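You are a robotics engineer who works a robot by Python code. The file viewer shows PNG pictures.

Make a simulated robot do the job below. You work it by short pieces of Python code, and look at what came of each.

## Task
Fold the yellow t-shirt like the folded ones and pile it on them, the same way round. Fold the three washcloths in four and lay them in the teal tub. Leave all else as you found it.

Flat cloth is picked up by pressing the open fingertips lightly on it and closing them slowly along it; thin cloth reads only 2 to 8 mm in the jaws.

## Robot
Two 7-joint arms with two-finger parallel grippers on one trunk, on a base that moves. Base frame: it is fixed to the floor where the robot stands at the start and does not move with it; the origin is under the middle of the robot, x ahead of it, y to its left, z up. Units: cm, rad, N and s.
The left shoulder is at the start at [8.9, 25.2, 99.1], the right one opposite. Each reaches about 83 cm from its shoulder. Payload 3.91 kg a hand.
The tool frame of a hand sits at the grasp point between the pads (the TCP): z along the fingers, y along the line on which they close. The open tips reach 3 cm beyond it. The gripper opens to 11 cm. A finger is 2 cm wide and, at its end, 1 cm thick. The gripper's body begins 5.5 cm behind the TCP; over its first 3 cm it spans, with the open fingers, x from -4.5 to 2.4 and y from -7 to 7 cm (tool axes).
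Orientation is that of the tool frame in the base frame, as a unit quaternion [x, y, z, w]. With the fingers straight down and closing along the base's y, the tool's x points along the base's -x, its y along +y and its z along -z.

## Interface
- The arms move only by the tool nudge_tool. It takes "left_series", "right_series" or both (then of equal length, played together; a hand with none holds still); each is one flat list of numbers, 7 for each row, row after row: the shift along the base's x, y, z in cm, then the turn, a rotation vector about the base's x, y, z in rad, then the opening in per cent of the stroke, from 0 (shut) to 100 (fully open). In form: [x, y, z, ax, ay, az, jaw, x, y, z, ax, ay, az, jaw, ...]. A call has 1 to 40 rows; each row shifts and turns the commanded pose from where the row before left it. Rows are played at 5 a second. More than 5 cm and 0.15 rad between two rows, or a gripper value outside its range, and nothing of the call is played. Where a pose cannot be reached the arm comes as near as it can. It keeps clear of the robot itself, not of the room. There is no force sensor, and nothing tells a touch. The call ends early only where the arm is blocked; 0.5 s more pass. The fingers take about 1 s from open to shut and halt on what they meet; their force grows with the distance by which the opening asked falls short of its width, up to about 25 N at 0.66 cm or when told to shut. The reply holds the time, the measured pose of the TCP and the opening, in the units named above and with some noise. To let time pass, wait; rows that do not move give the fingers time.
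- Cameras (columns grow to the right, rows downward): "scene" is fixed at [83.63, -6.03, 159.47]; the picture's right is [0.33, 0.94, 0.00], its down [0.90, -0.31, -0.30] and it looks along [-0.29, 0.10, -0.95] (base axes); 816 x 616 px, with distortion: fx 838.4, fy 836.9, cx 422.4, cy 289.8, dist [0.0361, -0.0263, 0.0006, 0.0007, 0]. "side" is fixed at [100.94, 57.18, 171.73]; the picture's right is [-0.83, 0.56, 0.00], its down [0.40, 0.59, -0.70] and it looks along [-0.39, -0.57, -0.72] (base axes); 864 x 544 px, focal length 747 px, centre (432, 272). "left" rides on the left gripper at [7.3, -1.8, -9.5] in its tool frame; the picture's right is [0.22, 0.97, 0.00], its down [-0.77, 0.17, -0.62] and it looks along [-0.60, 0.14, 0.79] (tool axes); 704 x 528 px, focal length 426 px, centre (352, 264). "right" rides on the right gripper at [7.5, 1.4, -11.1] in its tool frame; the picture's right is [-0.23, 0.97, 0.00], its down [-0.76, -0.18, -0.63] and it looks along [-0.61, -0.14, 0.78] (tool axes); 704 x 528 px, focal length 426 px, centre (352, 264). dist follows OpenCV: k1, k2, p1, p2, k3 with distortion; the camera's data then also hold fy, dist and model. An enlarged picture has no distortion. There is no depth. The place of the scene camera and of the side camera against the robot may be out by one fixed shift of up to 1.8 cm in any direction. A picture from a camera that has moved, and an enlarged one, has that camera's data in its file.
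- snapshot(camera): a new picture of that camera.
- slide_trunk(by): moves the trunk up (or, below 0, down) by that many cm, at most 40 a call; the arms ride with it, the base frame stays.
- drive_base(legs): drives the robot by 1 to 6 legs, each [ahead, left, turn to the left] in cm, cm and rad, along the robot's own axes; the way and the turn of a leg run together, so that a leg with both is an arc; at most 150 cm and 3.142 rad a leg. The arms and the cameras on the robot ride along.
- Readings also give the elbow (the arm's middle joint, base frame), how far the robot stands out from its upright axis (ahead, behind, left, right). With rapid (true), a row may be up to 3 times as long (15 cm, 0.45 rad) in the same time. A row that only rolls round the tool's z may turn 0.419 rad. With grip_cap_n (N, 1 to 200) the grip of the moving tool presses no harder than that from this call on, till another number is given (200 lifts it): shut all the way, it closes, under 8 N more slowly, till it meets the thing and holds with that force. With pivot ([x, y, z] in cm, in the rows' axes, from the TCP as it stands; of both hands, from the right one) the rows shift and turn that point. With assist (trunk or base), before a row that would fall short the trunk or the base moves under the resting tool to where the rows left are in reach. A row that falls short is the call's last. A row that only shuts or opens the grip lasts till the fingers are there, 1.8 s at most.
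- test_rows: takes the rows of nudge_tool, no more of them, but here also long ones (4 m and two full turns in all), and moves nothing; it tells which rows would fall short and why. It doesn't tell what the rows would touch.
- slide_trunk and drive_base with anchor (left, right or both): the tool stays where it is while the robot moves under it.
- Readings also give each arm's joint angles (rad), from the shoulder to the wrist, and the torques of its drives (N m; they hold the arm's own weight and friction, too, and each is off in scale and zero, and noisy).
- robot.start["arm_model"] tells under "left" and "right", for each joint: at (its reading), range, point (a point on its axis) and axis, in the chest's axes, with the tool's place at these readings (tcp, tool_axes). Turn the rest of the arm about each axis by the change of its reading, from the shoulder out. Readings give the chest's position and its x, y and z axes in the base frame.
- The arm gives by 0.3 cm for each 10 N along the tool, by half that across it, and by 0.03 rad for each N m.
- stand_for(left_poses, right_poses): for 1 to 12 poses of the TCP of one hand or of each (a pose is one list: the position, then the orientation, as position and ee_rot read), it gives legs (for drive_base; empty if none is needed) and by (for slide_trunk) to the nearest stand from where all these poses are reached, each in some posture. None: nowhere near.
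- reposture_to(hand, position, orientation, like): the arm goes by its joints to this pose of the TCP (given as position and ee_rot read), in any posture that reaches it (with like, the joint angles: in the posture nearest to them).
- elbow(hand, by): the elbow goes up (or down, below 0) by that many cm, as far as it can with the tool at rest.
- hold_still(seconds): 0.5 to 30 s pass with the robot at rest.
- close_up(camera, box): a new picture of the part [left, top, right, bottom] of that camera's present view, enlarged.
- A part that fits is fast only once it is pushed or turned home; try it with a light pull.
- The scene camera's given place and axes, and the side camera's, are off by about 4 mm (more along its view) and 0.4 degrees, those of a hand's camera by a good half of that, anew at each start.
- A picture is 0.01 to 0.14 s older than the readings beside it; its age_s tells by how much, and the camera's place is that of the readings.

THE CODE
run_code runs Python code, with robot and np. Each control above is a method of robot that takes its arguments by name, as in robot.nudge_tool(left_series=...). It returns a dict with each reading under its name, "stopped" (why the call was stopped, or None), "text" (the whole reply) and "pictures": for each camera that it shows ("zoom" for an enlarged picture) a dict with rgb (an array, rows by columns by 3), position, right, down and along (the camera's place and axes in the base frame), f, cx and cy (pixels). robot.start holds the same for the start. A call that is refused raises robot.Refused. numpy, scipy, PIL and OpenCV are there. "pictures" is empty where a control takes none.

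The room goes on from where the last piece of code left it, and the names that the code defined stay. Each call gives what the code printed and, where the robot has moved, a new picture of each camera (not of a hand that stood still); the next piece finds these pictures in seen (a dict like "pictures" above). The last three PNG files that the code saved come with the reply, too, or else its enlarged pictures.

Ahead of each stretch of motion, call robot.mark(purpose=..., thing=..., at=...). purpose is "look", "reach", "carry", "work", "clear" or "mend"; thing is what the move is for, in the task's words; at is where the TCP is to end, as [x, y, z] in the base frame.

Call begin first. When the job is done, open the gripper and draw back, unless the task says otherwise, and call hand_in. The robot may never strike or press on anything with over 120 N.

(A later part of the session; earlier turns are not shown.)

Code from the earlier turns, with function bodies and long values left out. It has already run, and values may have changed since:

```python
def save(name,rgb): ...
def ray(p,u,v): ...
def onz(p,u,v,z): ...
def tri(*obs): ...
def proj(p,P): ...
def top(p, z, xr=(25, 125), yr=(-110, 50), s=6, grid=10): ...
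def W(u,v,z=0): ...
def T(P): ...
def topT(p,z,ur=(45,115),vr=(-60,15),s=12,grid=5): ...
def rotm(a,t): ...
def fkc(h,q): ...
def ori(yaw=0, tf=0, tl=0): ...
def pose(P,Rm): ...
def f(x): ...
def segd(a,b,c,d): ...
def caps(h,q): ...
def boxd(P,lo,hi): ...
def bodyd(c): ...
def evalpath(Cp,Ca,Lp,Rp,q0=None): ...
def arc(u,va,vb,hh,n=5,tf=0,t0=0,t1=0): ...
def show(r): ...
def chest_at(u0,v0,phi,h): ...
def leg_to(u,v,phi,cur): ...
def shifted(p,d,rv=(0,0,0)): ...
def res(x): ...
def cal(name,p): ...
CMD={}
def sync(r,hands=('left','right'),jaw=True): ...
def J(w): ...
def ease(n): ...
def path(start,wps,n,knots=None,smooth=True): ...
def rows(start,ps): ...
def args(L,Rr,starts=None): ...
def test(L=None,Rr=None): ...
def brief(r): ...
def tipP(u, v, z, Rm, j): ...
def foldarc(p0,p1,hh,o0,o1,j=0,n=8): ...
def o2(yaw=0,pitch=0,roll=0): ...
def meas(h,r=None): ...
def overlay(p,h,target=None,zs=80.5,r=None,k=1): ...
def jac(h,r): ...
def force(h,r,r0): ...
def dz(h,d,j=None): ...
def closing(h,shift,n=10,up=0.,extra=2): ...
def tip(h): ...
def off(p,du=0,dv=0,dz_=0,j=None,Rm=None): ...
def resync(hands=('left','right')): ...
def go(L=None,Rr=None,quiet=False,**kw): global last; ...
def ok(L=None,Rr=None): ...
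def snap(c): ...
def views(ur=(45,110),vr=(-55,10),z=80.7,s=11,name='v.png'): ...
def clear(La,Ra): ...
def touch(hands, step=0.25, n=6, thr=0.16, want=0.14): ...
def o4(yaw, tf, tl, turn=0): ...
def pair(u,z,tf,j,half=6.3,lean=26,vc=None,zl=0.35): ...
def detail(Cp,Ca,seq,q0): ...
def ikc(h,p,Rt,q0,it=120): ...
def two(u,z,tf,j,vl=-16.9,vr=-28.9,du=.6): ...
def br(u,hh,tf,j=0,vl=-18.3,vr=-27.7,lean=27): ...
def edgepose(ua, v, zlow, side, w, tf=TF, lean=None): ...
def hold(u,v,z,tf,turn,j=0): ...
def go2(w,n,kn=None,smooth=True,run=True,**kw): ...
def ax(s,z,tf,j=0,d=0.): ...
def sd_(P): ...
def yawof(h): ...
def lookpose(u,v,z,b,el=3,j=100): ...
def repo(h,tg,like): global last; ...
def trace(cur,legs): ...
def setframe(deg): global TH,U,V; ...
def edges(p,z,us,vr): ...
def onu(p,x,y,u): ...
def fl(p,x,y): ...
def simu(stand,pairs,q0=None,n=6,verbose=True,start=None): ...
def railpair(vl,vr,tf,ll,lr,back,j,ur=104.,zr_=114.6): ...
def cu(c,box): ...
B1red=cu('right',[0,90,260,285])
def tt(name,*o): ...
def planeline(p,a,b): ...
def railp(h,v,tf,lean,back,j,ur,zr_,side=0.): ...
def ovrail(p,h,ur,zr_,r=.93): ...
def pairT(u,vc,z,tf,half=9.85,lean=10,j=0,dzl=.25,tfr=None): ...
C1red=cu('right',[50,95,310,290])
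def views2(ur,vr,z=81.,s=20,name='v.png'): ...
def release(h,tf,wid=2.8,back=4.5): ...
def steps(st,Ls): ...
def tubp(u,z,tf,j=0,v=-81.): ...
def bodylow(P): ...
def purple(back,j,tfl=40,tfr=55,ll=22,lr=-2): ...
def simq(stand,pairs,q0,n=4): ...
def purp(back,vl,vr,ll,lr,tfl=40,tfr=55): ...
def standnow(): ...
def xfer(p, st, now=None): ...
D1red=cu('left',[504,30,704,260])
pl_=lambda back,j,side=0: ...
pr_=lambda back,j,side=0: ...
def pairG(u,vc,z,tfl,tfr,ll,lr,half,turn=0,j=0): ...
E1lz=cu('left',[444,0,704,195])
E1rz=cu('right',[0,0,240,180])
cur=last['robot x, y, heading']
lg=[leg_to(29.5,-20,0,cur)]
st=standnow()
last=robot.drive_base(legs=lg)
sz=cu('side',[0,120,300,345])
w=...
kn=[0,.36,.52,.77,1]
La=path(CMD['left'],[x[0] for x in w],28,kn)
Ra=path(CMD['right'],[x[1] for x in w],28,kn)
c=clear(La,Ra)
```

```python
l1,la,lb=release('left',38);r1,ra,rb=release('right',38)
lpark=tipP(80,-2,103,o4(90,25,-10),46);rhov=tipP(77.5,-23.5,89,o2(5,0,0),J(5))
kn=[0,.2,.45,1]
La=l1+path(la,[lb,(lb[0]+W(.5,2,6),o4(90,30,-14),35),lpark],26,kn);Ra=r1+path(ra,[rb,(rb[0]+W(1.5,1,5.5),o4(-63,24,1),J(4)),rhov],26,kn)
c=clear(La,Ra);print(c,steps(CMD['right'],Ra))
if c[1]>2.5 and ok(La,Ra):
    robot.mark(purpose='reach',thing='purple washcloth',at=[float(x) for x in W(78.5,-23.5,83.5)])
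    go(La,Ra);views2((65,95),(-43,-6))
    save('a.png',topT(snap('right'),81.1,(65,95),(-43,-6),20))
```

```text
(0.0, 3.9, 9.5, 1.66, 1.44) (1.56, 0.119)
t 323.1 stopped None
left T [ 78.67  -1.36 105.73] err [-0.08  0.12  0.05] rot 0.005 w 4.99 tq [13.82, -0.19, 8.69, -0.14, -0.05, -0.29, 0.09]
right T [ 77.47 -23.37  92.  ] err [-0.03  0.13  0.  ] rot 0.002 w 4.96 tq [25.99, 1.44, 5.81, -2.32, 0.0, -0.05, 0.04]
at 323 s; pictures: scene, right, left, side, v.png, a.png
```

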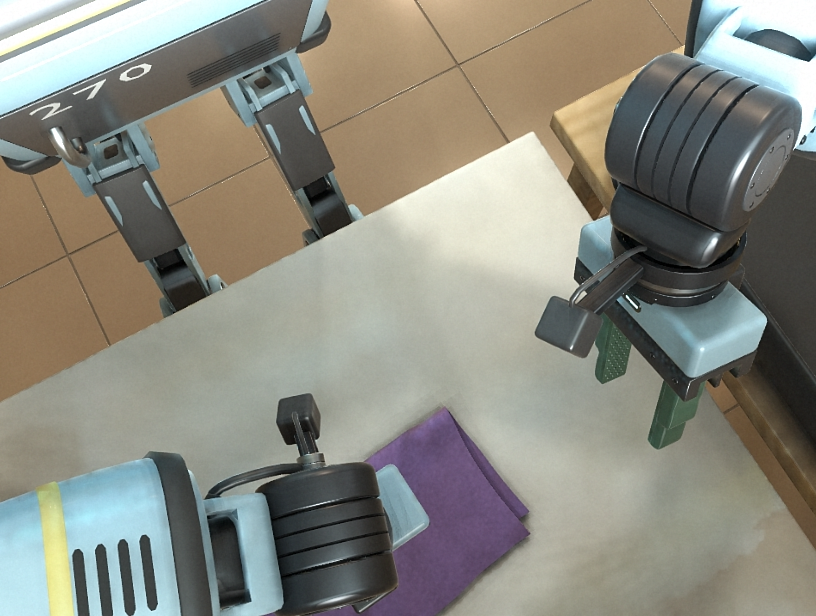

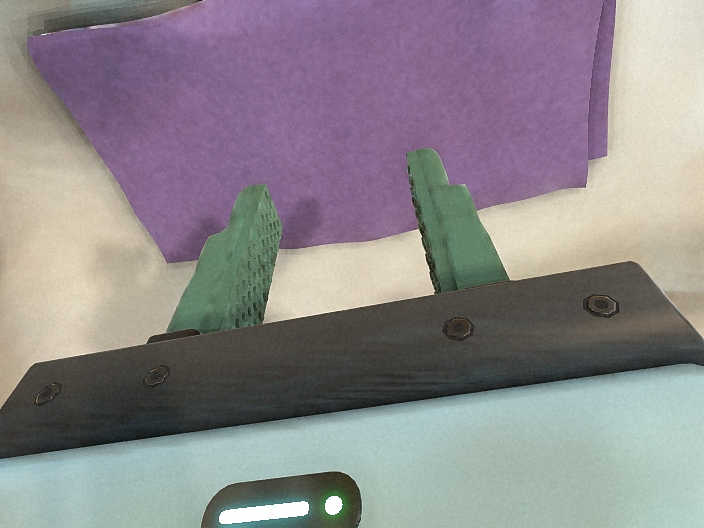

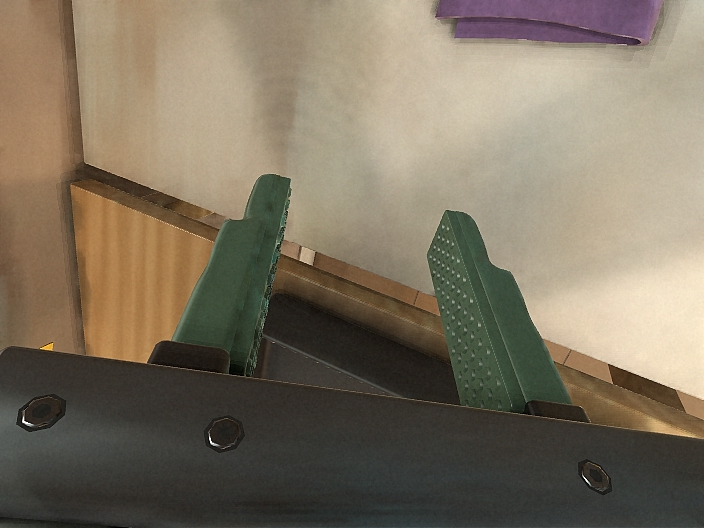

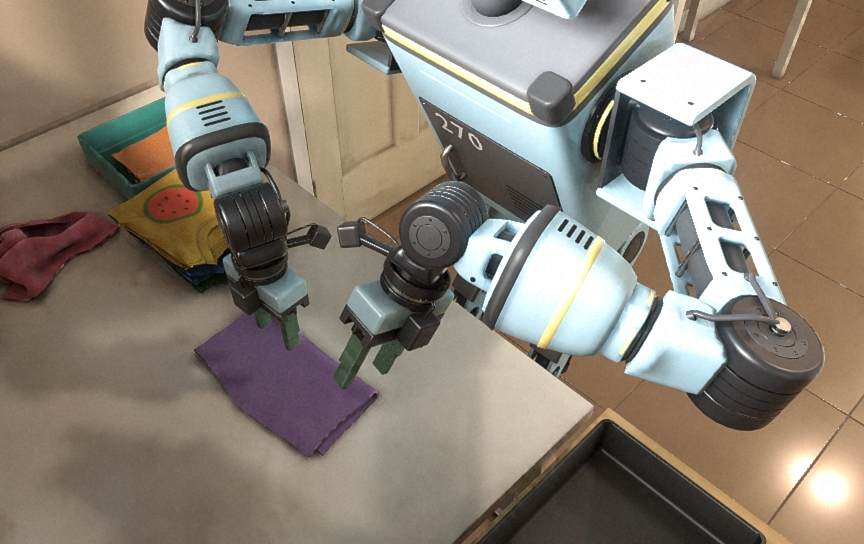

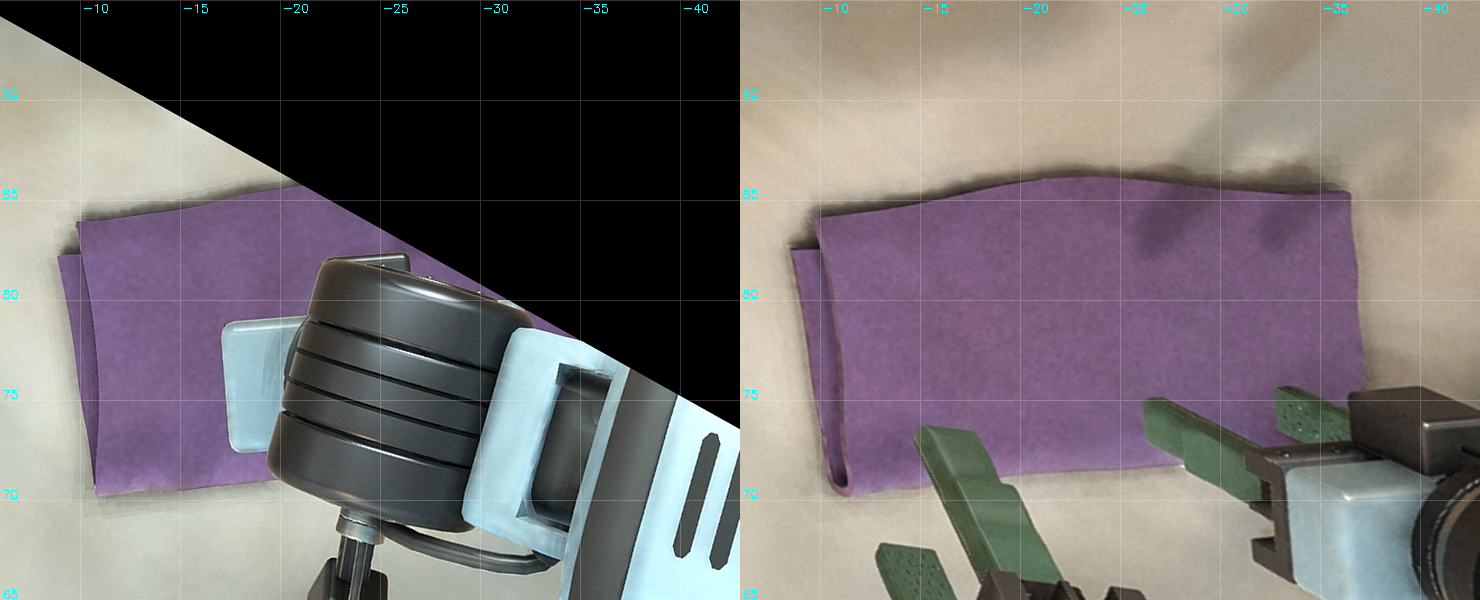

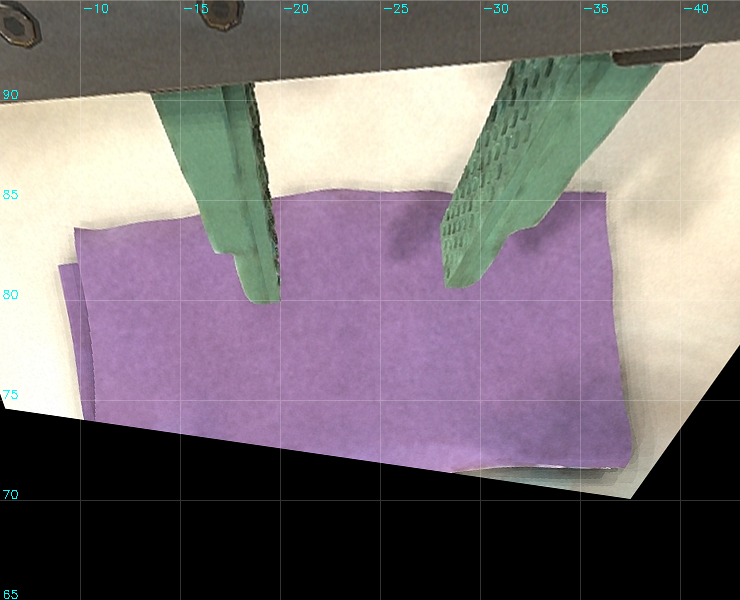

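```python
g=tipP(78.3,-23.4,80.35,o2(5.5,0,0),J(5));rf=last
Ra=path(CMD['right'],[off(g,0,0,1.5),g],11,[0,.62,1])
def closing2(h,n=12,up=.05):
    p,Rm,j=CMD[h]
    return [(p+[0,0,up*k/n+.02*(k%2)],Rm,j*(1-k/n)) for k in range(1,n+1)]+[(p+[0,0,up],Rm,0)]*2
if ok(None,Ra):
    go(None,Ra);F=force('right',last,rf);lag=last['right_position'][2]-CMD['right'][0][2];print(F.round(1),lag)
    if .08<lag<.4:
        robot.mark(purpose='work',thing='purple washcloth',at=[float(x) for x in CMD['right'][0]])
        go(None,closing2('right'));print(force('right',last,rf).round(1))
        s1=cu('side',[170,290,410,470]);save('a.png',s1['rgb'])
```

```text
t 325.5 stopped None
left T [ 78.65  -1.37 105.73] err [-0.11  0.11  0.05] rot 0.005 w 4.99 tq [13.65, 0.01, 8.88, -0.19, -0.03, -0.32, 0.1]
right T [ 78.36 -23.38  83.47] err [0.06 0.02 0.12] rot 0.0 w 4.96 tq [24.62, 0.53, 4.75, -1.36, 0.06, -0.04, -0.04]
[ 1.7 -0.3  2.6] 0.12000000000000455
t 330.7 stopped None
left T [ 78.65  -1.37 105.73] err [-0.1   0.11  0.05] rot 0.005 w 4.99 tq [14.27, 0.39, 8.87, -0.17, -0.05, -0.29, 0.07]
right T [ 78.31 -23.32  83.5 ] err [0.01 0.08 0.1 ] rot 0.003 w 1.05 tq [24.39, 0.5, 4.65, -1.49, 0.06, -0.01, -0.01]
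[ 1.4 -0.5  3.3]
at 331 s; pictures: scene, right, side, a.png
```

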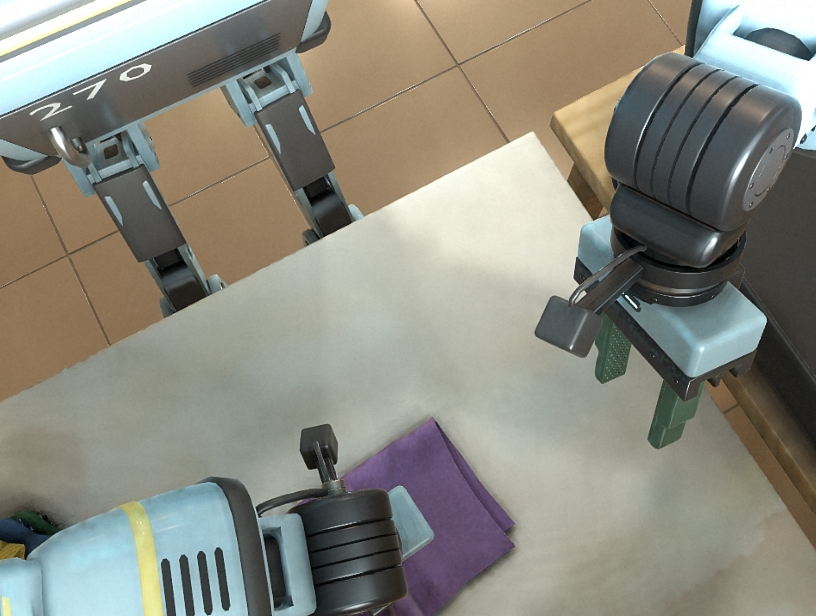

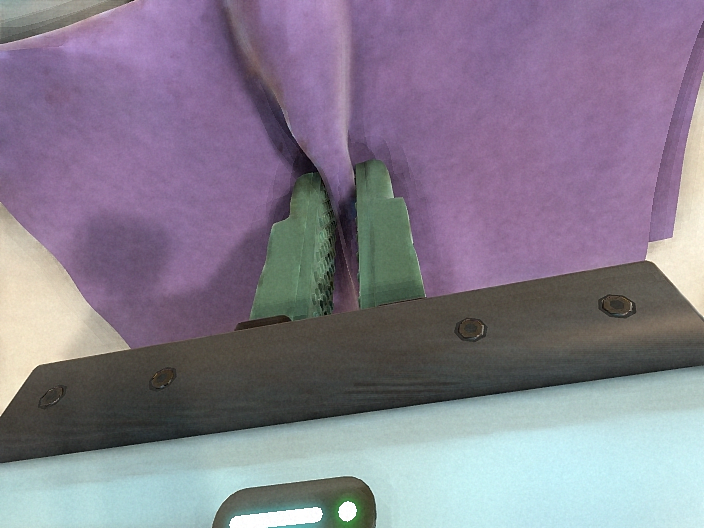

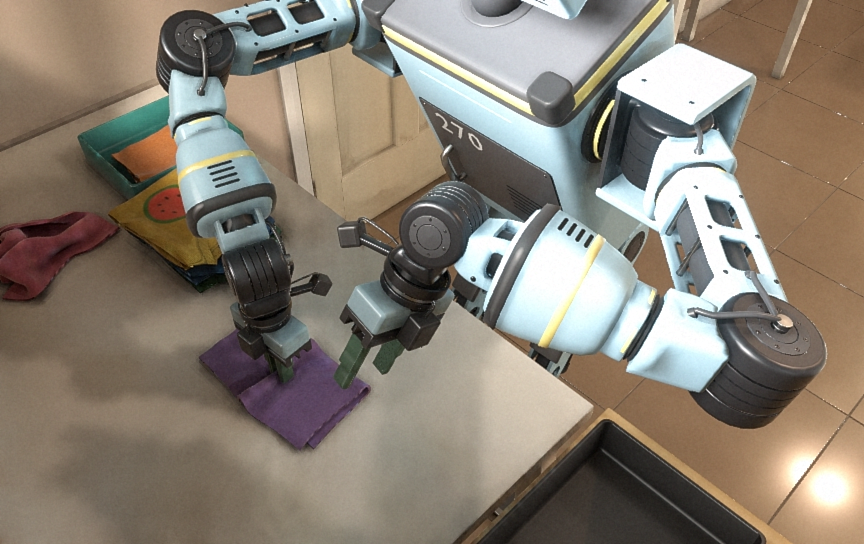

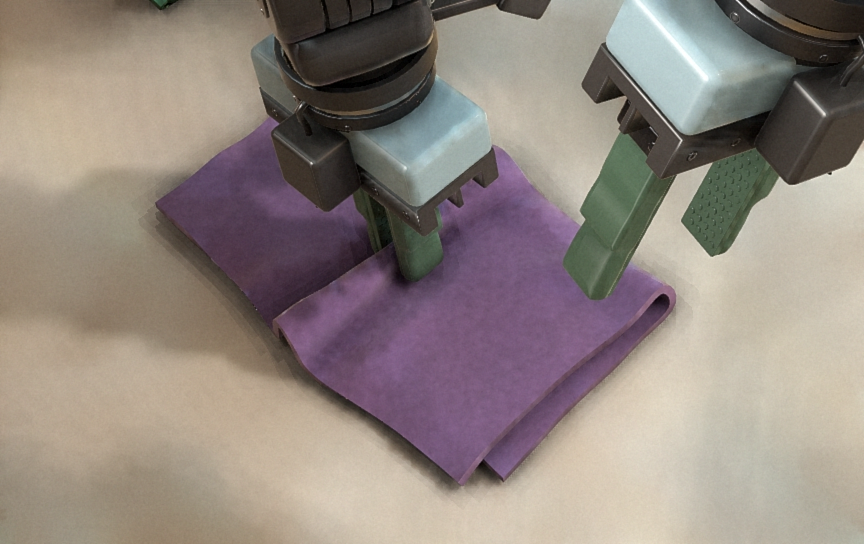

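```python
hv=tubp(79.5,100.3,20)
w=[tipP(78.3,-23.4,92,o2(5.5,0,0),0),tipP(77.5,-25,99,o2(-3,0,0),0),tipP(76,-35,103,o4(-30,3,0),0),tipP(77,-58,103,o4(-65,10,0),0),hv]
Ra=path(CMD['right'],w,34,[0,.26,.38,.52,.74,1])
c=clear(None,Ra);print(c,steps(CMD['right'],Ra));simu(None,[(None,x) for x in w]+[(None,tubp(60.5,84.5,25))])
robot.mark(purpose='carry',thing='purple washcloth',at=[float(x) for x in W(59.5,-81,87)])
if ok(None,Ra):
    go(None,Ra);print(T(last['right_elbow']))
    s1=cu('side',[40,40,280,220]);save('a.png',s1['rgb']);F1r=snap('right');F1s=cal('side',s1)
    save('b.png',np.hstack([topT(F1r,82.8,(45,85),(-100,-62),16),topT(F1s,82.8,(45,85),(-100,-62),16)]))
```

```text
(0.0, 8.8, 14.5, 1.44, 1.45) (4.36, 0.136)
0 err 0.0 arms 8.9 body 16.0 w6 1.46 minElbV -50 EL [ 59.  30. 116.] ER [ 67. -50. 125.] q4 2.14 1.63 q7 -0.4 -2.0
1 err 0.0 arms 9.0 body 15.0 w6 1.46 minElbV -52 EL [ 59.  30. 116.] ER [ 65. -52. 129.] q4 2.14 1.69 q7 -0.4 -1.9
2 err 0.0 arms 11.2 body 15.0 w6 1.46 minElbV -61 EL [ 59.  30. 116.] ER [ 59. -61. 132.] q4 2.14 1.91 q7 -0.4 -1.5
3 err 0.0 arms 23.0 body 16.0 w6 1.46 minElbV -74 EL [ 59.  30. 116.] ER [ 47. -74. 126.] q4 2.14 1.93 q7 -0.4 -1.3
4 err 0.0 arms 38.4 body 16.0 w6 1.46 minElbV -77 EL [ 59.  30. 116.] ER [ 41. -77. 120.] q4 2.14 1.44 q7 -0.4 -1.6
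5 err 0.0 arms 38.4 body 16.0 w6 1.46 minElbV -78 EL [ 59.  30. 116.] ER [ 22. -72. 101.] q4 2.14 1.93 q7 -0.4 -1.8
t 338.0 stopped None
left T [ 78.68  -1.34 105.74] err [-0.07  0.14  0.06] rot 0.005 w 4.99 tq [14.31, -0.02, 8.89, -0.37, -0.04, -0.25, 0.06]
right T [ 78.48 -80.92 103.06] err [ 0.01  0.08 -0.06] rot 0.006 w 0.78 tq [14.18, -6.54, 7.57, -1.14, -0.04, -0.22, 0.07]
[ 41.52 -77.39 117.9 ]
at 339 s; pictures: scene, right, side, a.png, b.png
```

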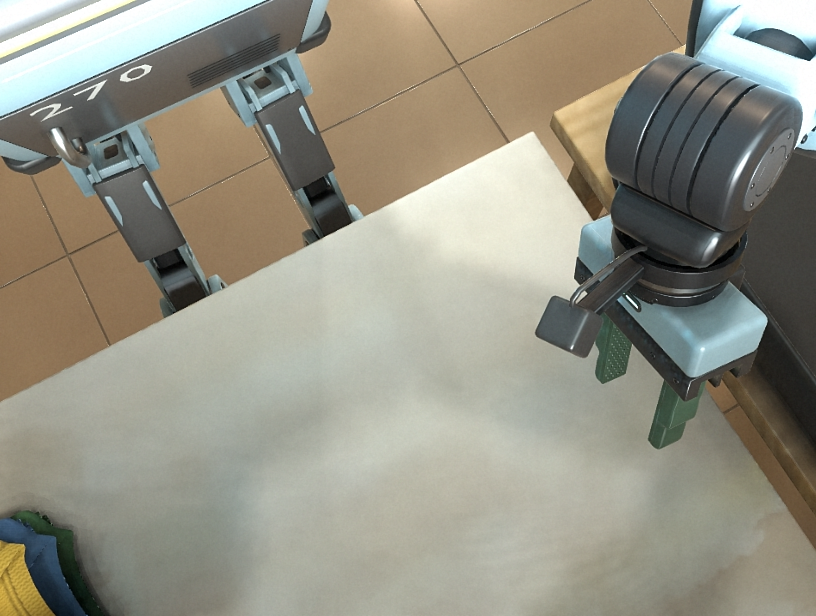

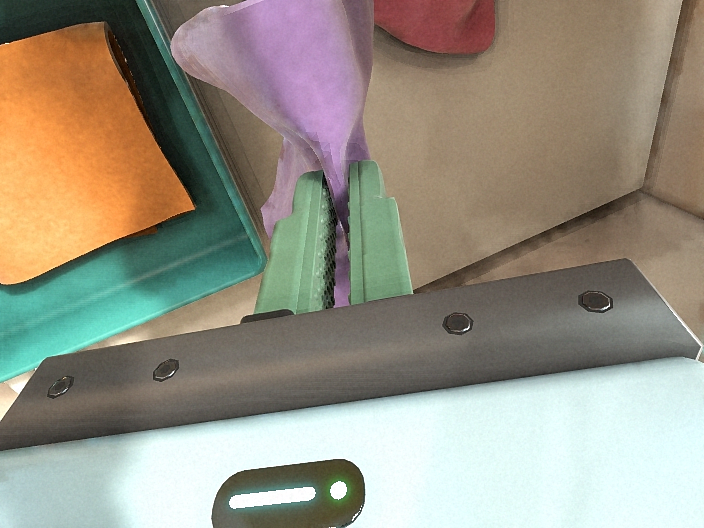

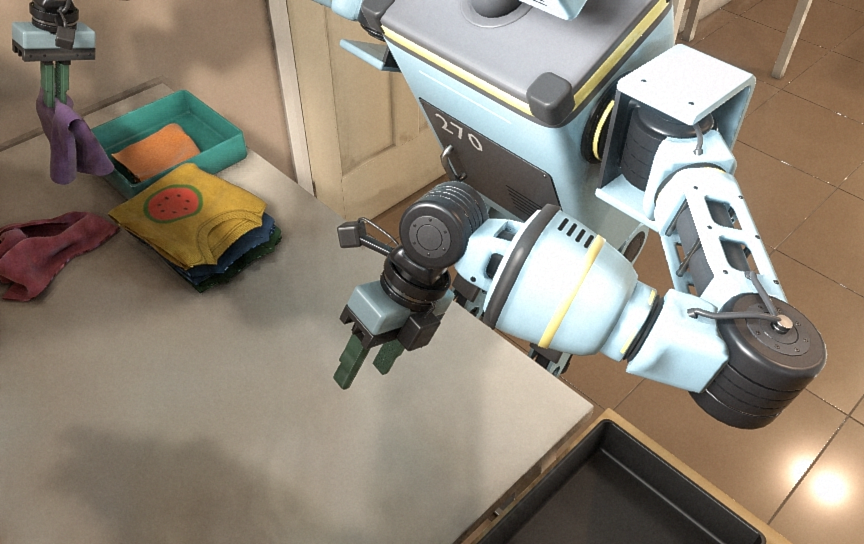

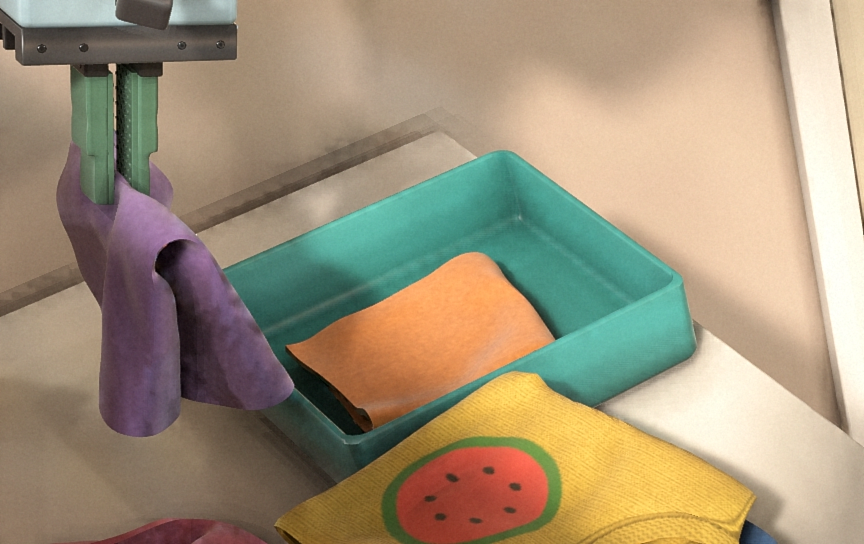

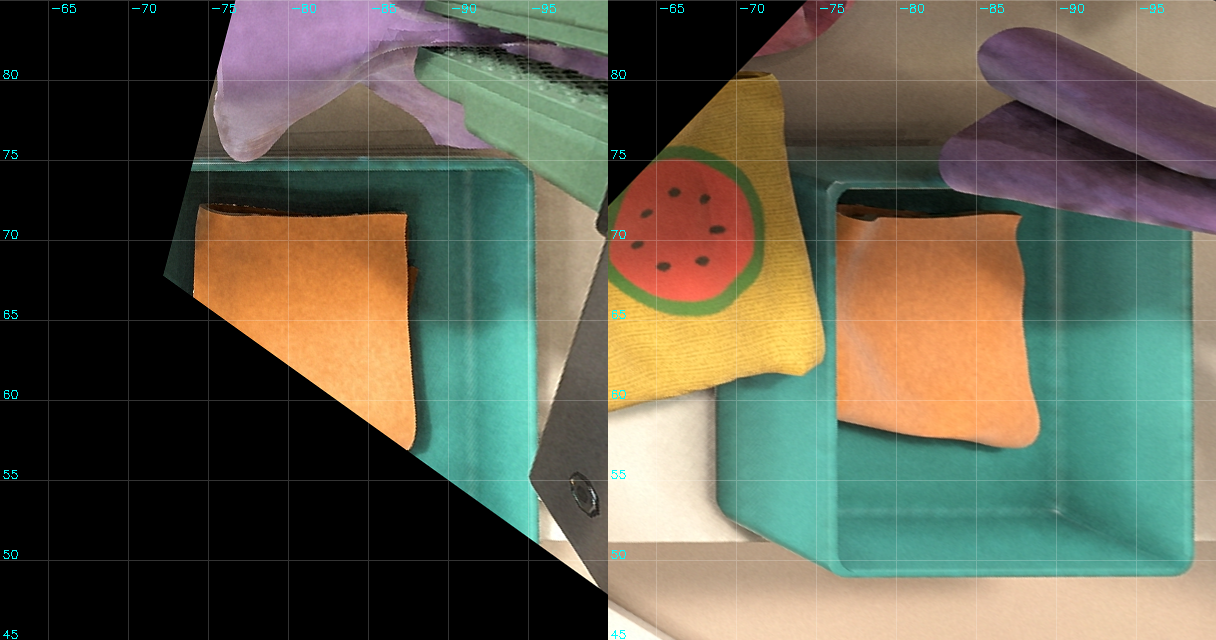

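```python
z1=cu('right',[0,0,400,300]);save('a.png',z1['rgb'])
z2=cu('right',[0,170,220,335]);save('b.png',z2['rgb'])
z3=cu('side',[105,115,205,185]);save('c.png',z3['rgb'])
ps=cal('side',z3)
```

```text
at 339 s; pictures: a.png, b.png, c.png
```

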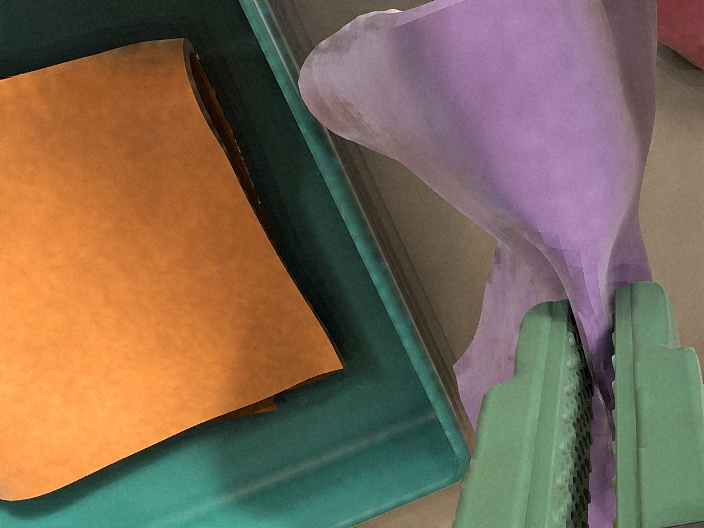

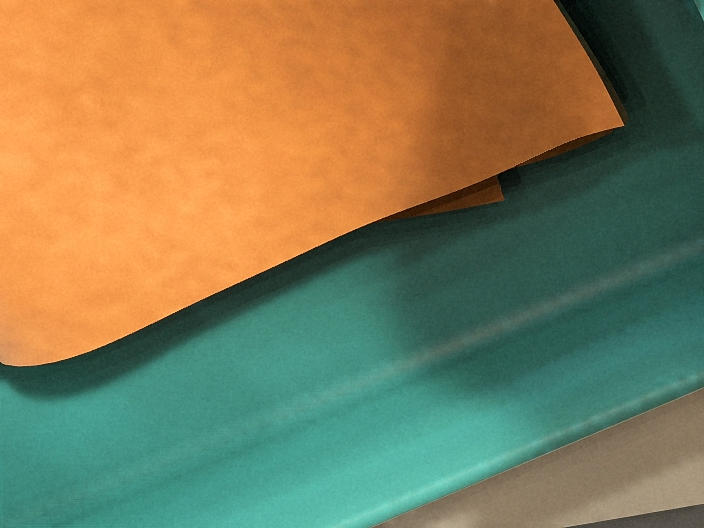

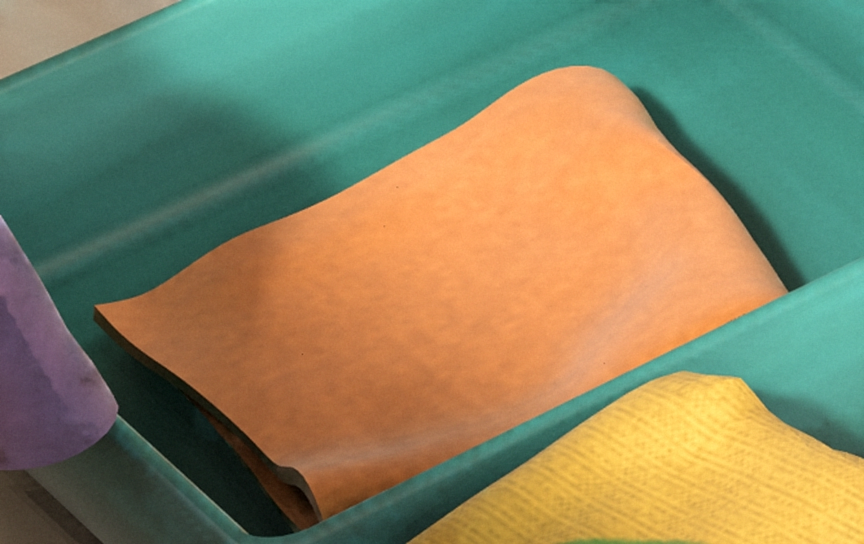

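```python
w=[tubp(82,99,30),tubp(80,96,42),tubp(72.5,92.5,55),tubp(65,89,54),tubp(62,87.3,48),tubp(60.3,85.0,45)]
Ra=path(CMD['right'],w,30)
c=clear(None,Ra);print(c,steps(CMD['right'],Ra),[round(bodylow(x),1) for x in Ra[-14:]]);simu(None,[(None,x) for x in w]+[(None,tubp(57,86,45)),(None,tubp(57,96,30))])
print(ok(None,Ra+path(Ra[-1],[tubp(57,86,45),tubp(57,96,30)],6)))
```

```text
(0.0, 38.4, 16.1, 1.44, 1.46) (2.02, 0.047) [9, 9, 9, 5.9, 3.7, 2.3, 1.3, 1.2, 1.0, 1.5, 1.4, 1.3, 1.3, 1.3]
0 err 0.0 arms 38.4 body 16.0 w6 1.46 minElbV -78 EL [ 59.  30. 116.] ER [ 40. -78. 117.] q4 2.14 1.49 q7 -0.4 -1.6
1 err 0.0 arms 38.4 body 16.0 w6 1.46 minElbV -78 EL [ 59.  30. 116.] ER [ 35. -78. 114.] q4 2.14 1.67 q7 -0.4 -1.6
2 err 0.0 arms 38.4 body 16.0 w6 1.46 minElbV -78 EL [ 59.  30. 116.] ER [ 24. -76. 110.] q4 2.14 1.88 q7 -0.4 -1.7
3 err 0.0 arms 38.4 body 16.0 w6 1.46 minElbV -75 EL [ 59.  30. 116.] ER [ 18. -73. 109.] q4 2.14 1.96 q7 -0.4 -2.0
4 err 0.0 arms 38.4 body 16.0 w6 1.46 minElbV -73 EL [ 59.  30. 116.] ER [ 17. -72. 110.] q4 2.14 1.98 q7 -0.4 -2.0
5 err 0.0 arms 38.4 body 16.0 w6 1.46 minElbV -72 EL [ 59.  30. 116.] ER [ 17. -72. 110.] q4 2.14 1.97 q7 -0.4 -2.0
6 err 0.0 arms 38.4 body 16.0 w6 1.46 minElbV -72 EL [ 59.  30. 116.] ER [ 14. -70. 110.] q4 2.14 2.01 q7 -0.4 -2.1
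7 err 0.0 arms 38.4 body 16.0 w6 1.46 minElbV -72 EL [ 59.  30. 116.] ER [ 16. -72. 116.] q4 2.14 2.07 q7 -0.4 -1.8
True
at 339 s; pictures: scene, side
```

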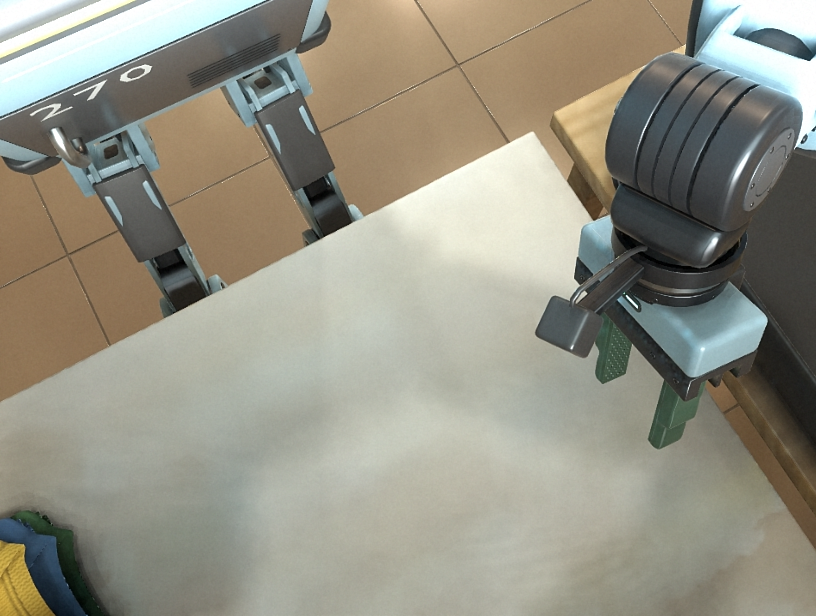

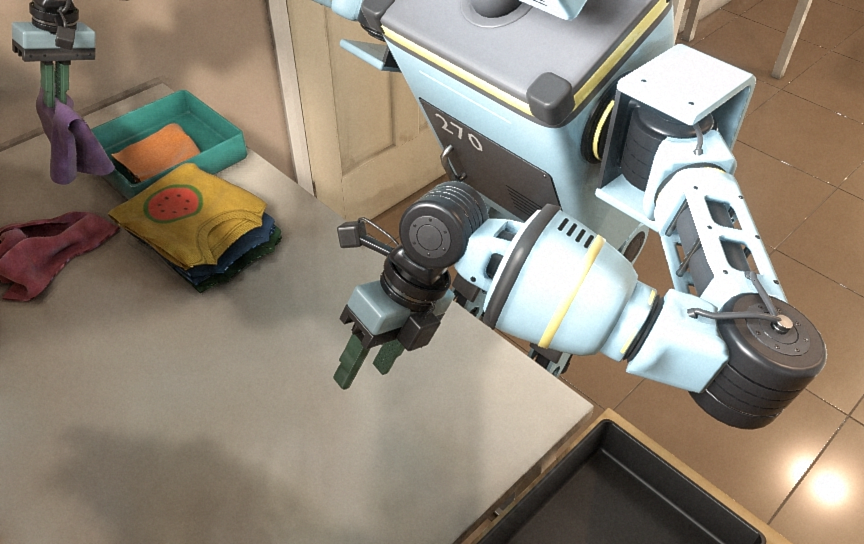

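```python
w=[tubp(82,99,30),tubp(80,96,42),tubp(72.5,92.6,55),tubp(65,89.3,53),tubp(62,87.6,47),tubp(60.3,85.1,44)]
Ra=path(CMD['right'],w,30);print(min(bodylow(x) for x in Ra))
if ok(None,Ra):
    go(None,Ra)
    s1=cu('side',[70,70,260,200]);save('a.png',s1['rgb'])
```

```text
1.4872707417678868
t 345.8 stopped None
left T [ 78.67  -1.33 105.74] err [-0.08  0.15  0.06] rot 0.005 w 4.99 tq [14.2, 0.44, 8.64, -0.2, -0.07, -0.28, 0.07]
right T [ 58.25 -80.92  87.24] err [ 0.03  0.08 -0.02] rot 0.001 w 0.78 tq [-4.23, -2.69, 6.6, 1.45, 0.08, -0.46, 0.06]
at 346 s; pictures: scene, right, side, a.png
```

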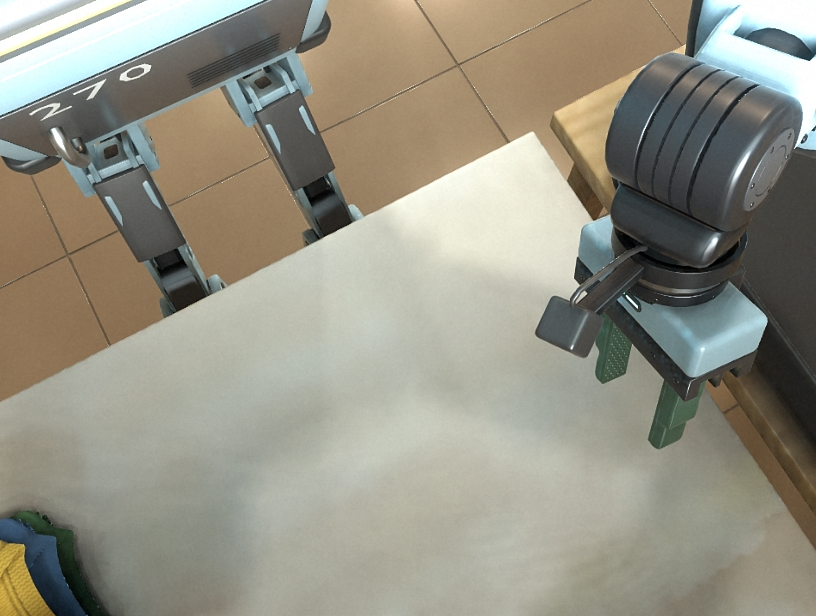

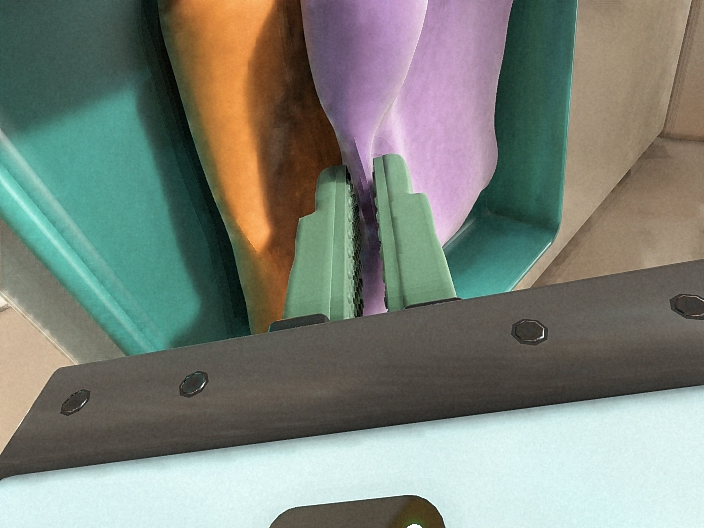

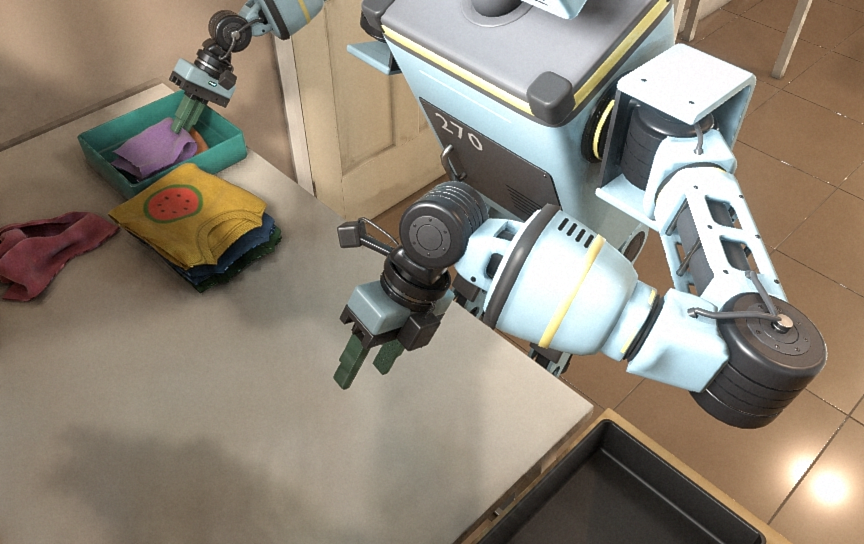

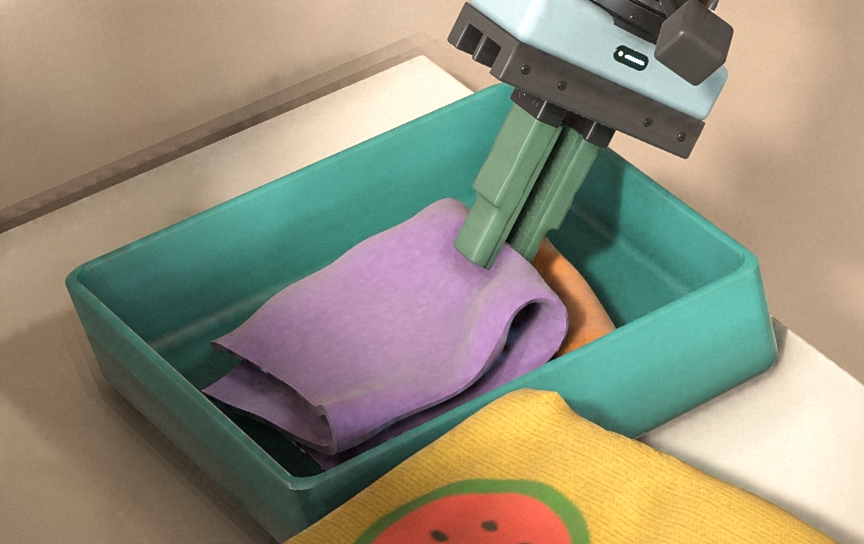

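```python
G1s=cal('side',s1);G1r=seen['right']
save('b.png',np.hstack([topT(G1r,83.5,(48,80),(-96,-66),22),topT(G1s,83.5,(48,80),(-96,-66),22)]))
z3=cu('side',[100,115,200,185]);save('c.png',z3['rgb'])
```

```text
at 346 s; pictures: b.png, c.png
```

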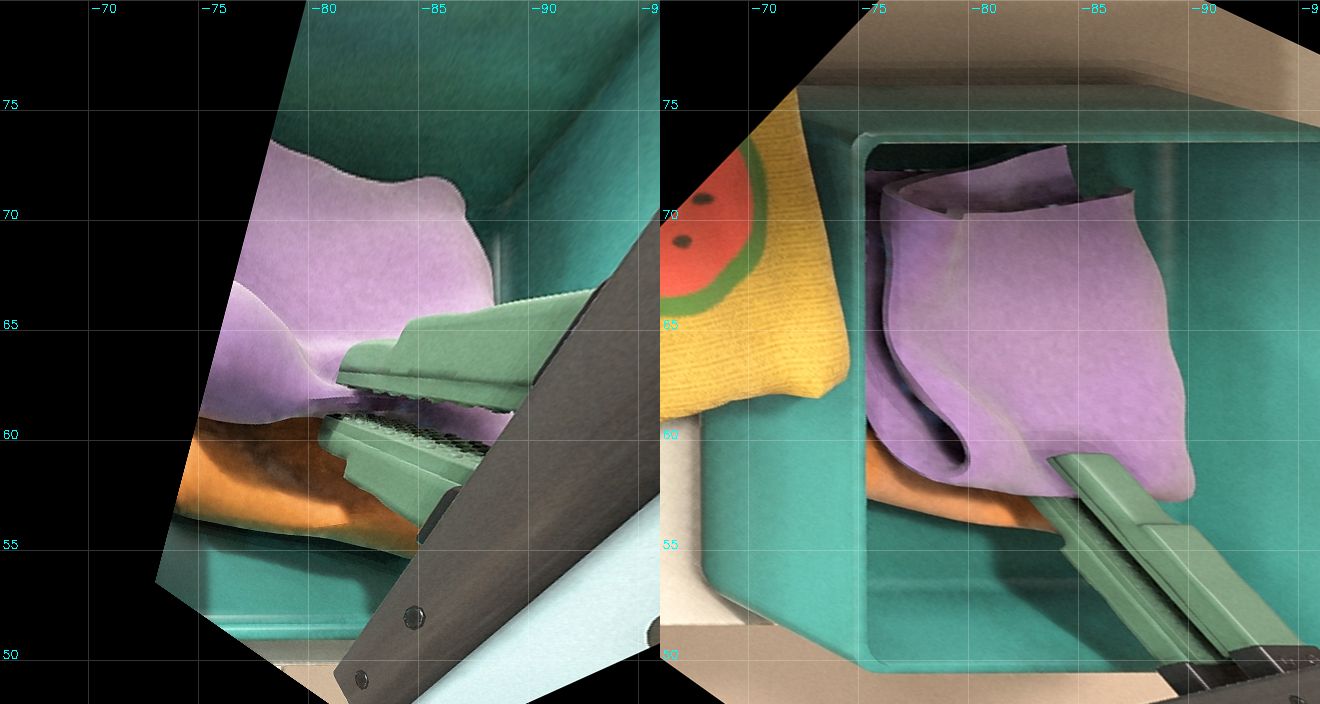

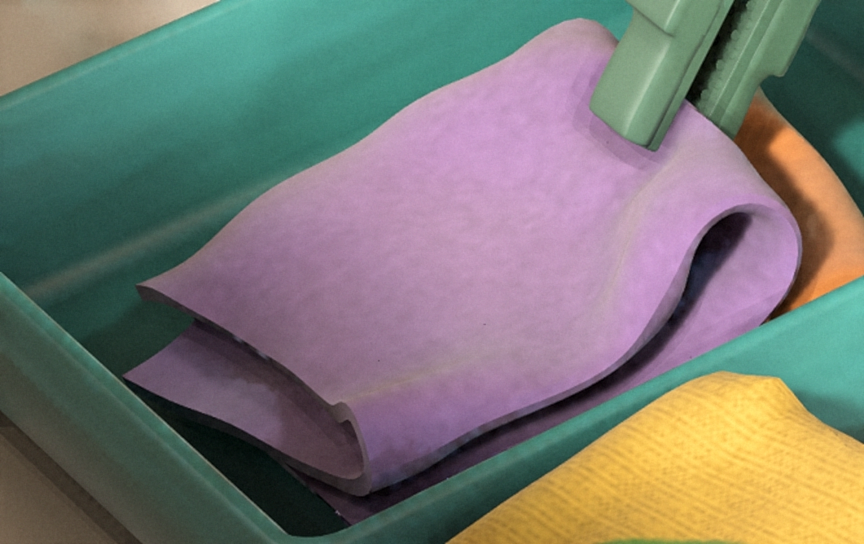

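```python
RC=tt('C',(B1red,325,354),(C1red,585,338),(E1lz,172,120),(D1red,641,131))
tt('C2',(C1red,585,338),(E1rz,452,26))
RB=tt('B',(B1red,244,118),(E1lz,157,400),(D1red,489,374))
tt('bend',(B1red,362,475),(C1red,608,450))
print('A',T(onz(C1red,40,345,80.6)).round(1),'yellow corner',T(onz(C1red,63,283,85.5)).round(1))
def curve3(p1,pts,p2,poly):
    poly=np.array(poly,float);Q=np.vstack([a+(b-a)*np.linspace(0,1,20)[:,None] for a,b in zip(poly,poly[1:])]);out=[]
    for q in pts:
        best=min((tri((p1,*q),(p2,*x)) for x in Q),key=lambda r:r[1][0]);out.append(T(best[0]));print(T(best[0]).round(1),best[1])
    return np.array(out)
print('edge A-C')
EAC=curve3(E1rz,[(100,378),(135,345),(165,280),(220,222),(290,187),(360,155),(415,120),(437,70)],C1red,[(180,470),(240,486),(275,472),(310,443),(370,420),(450,409),(520,400),(548,385),(560,355),(585,338)])
save('a.png',np.hstack([topT(C1red,81,(72,108),(-90,-58),22),topT(C1red,84.5,(72,108),(-90,-58),22)]))
print(T(C1red['position']),T(E1rz['position']),T(E1lz['position']))
```

```text
C [101.21 -79.26  77.62] [0.56, 0.27, 0.41, 0.45]
C2 [ 99.64 -78.08  80.93] [0.02, 0.02]
B [102.73 -67.78  78.75] [0.67, 0.43, 0.31]
bend [ 99.12 -84.64  79.44] [0.24, 0.24]
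A [ 79.7 -69.5  80.6] yellow corner [ 81.3 -66.9  85.5]
edge A-C
[ 83.1 -77.   82. ] [0.01, 0.01]
[ 84.5 -77.   82.6] [0.01, 0.01]
[ 86.7 -76.5  82.7] [0.0, 0.0]
[ 89.  -76.5  83.4] [0.03, 0.03]
[ 91.3 -77.2  83.6] [0.01, 0.01]
[ 93.6 -78.1  83.2] [0.01, 0.01]
[ 95.9 -78.7  82.8] [0.01, 0.01]
[ 98.3 -78.7  80.3] [0.01, 0.01]
[ 80.68 -59.8  131.01] [ 83.62 -70.67 131.66] [ 86.68 -62.3  131.15]
at 346 s; pictures: a.png
```

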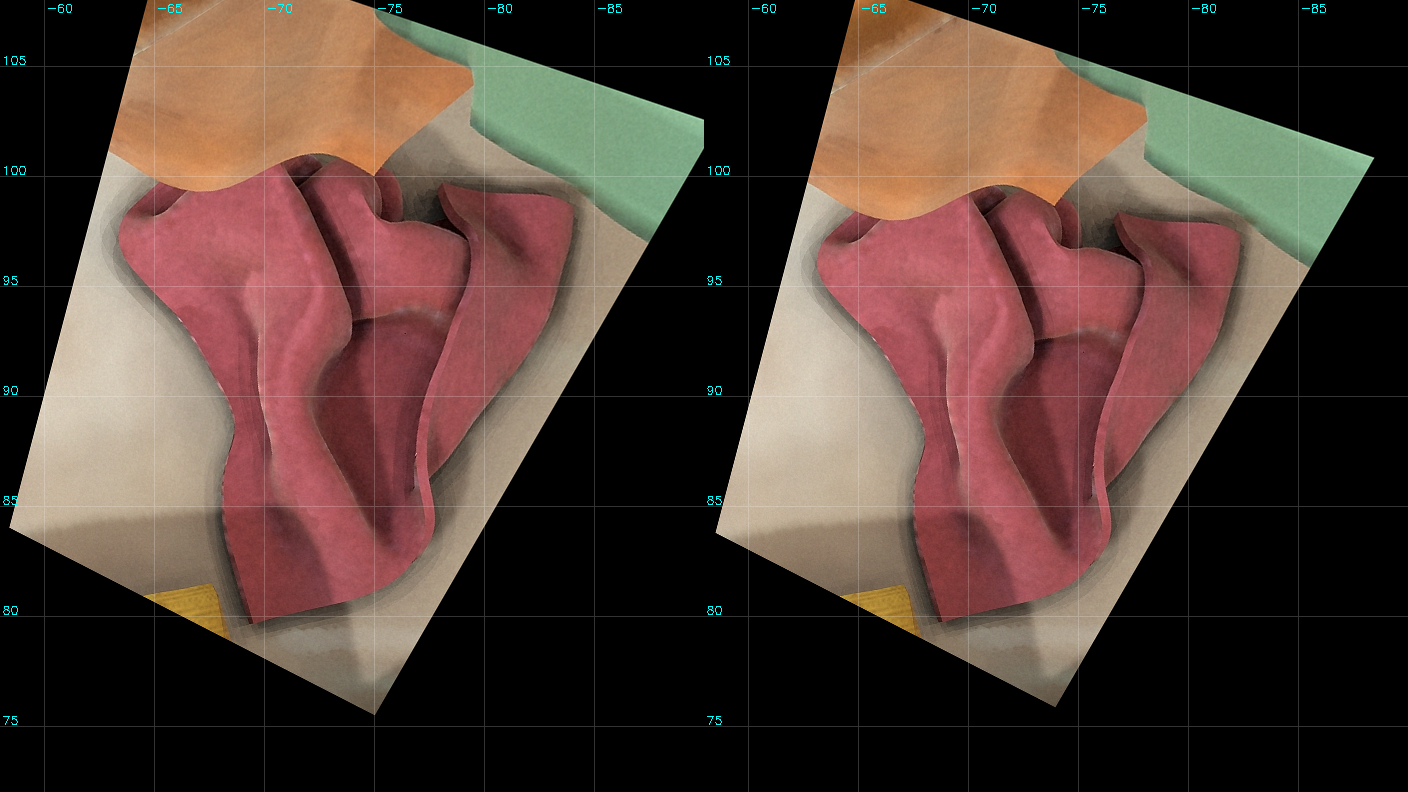

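```python
r1,ra,rb=release('right',44,wid=3.0,back=3.5);rb=off(rb,0,0,1.0)
RA=o4(-90,5,-6,-76.5);hovA=tipP(83.8,-69.8,89.5,RA,J(3.3))
w=[rb,tubp(57,94,32,J(3.2)),tipP(70,-77,97,o4(-90,14,-3,-38),J(3.3)),hovA]
Ra=r1+path(ra,w,30,[0,.17,.37,.68,1])
c=clear(None,Ra);print(c,steps(CMD['right'],Ra),min(bodylow(x) for x in Ra));simu(None,[(None,x) for x in w])
robot.mark(purpose='reach',thing='red washcloth',at=[float(x) for x in W(83.5,-69.8,83.3)])
if c[0]<.3 and ok(None,Ra):
    go(None,Ra);print(T(last['right_elbow']))
    H1r=snap('right');save('a.png',overlay(H1r,'right',zs=80.5))
    z3=cu('side',[100,115,220,195]);save('c.png',z3['rgb'])
```

```text
(0.0, 38.4, 16.1, 1.24, 1.64) (2.9, 0.111) 1.275257932120411
0 err 0.0 arms 38.4 body 16.0 w6 1.46 minElbV -72 EL [ 59.  30. 116.] ER [ 14. -70. 110.] q4 2.14 2.02 q7 -0.4 -2.0
1 err 0.0 arms 38.4 body 16.0 w6 1.46 minElbV -72 EL [ 59.  30. 116.] ER [ 16. -72. 114.] q4 2.14 2.07 q7 -0.4 -1.8
2 err 0.0 arms 38.4 body 16.0 w6 1.54 minElbV -78 EL [ 59.  30. 116.] ER [ 36. -78. 116.] q4 2.14 1.89 q7 -0.4 -0.6
3 err 0.0 arms 38.4 body 16.0 w6 1.61 minElbV -78 EL [ 59.  30. 116.] ER [ 55. -71. 113.] q4 2.14 1.24 q7 -0.4 -0.0
t 353.0 stopped None
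left T [ 78.68  -1.33 105.74] err [-0.07  0.15  0.06] rot 0.005 w 4.99 tq [14.2, 0.47, 8.74, -0.24, -0.03, -0.33, 0.1]
right T [ 84.05 -69.38  92.4 ] err [ 0.    0.1  -0.07] rot 0.007 w 3.25 tq [22.45, 2.46, 6.0, 0.43, -0.17, -0.01, 0.03]
[ 55.18 -71.22 113.1 ]
at 353 s; pictures: scene, right, side, a.png, c.png
```

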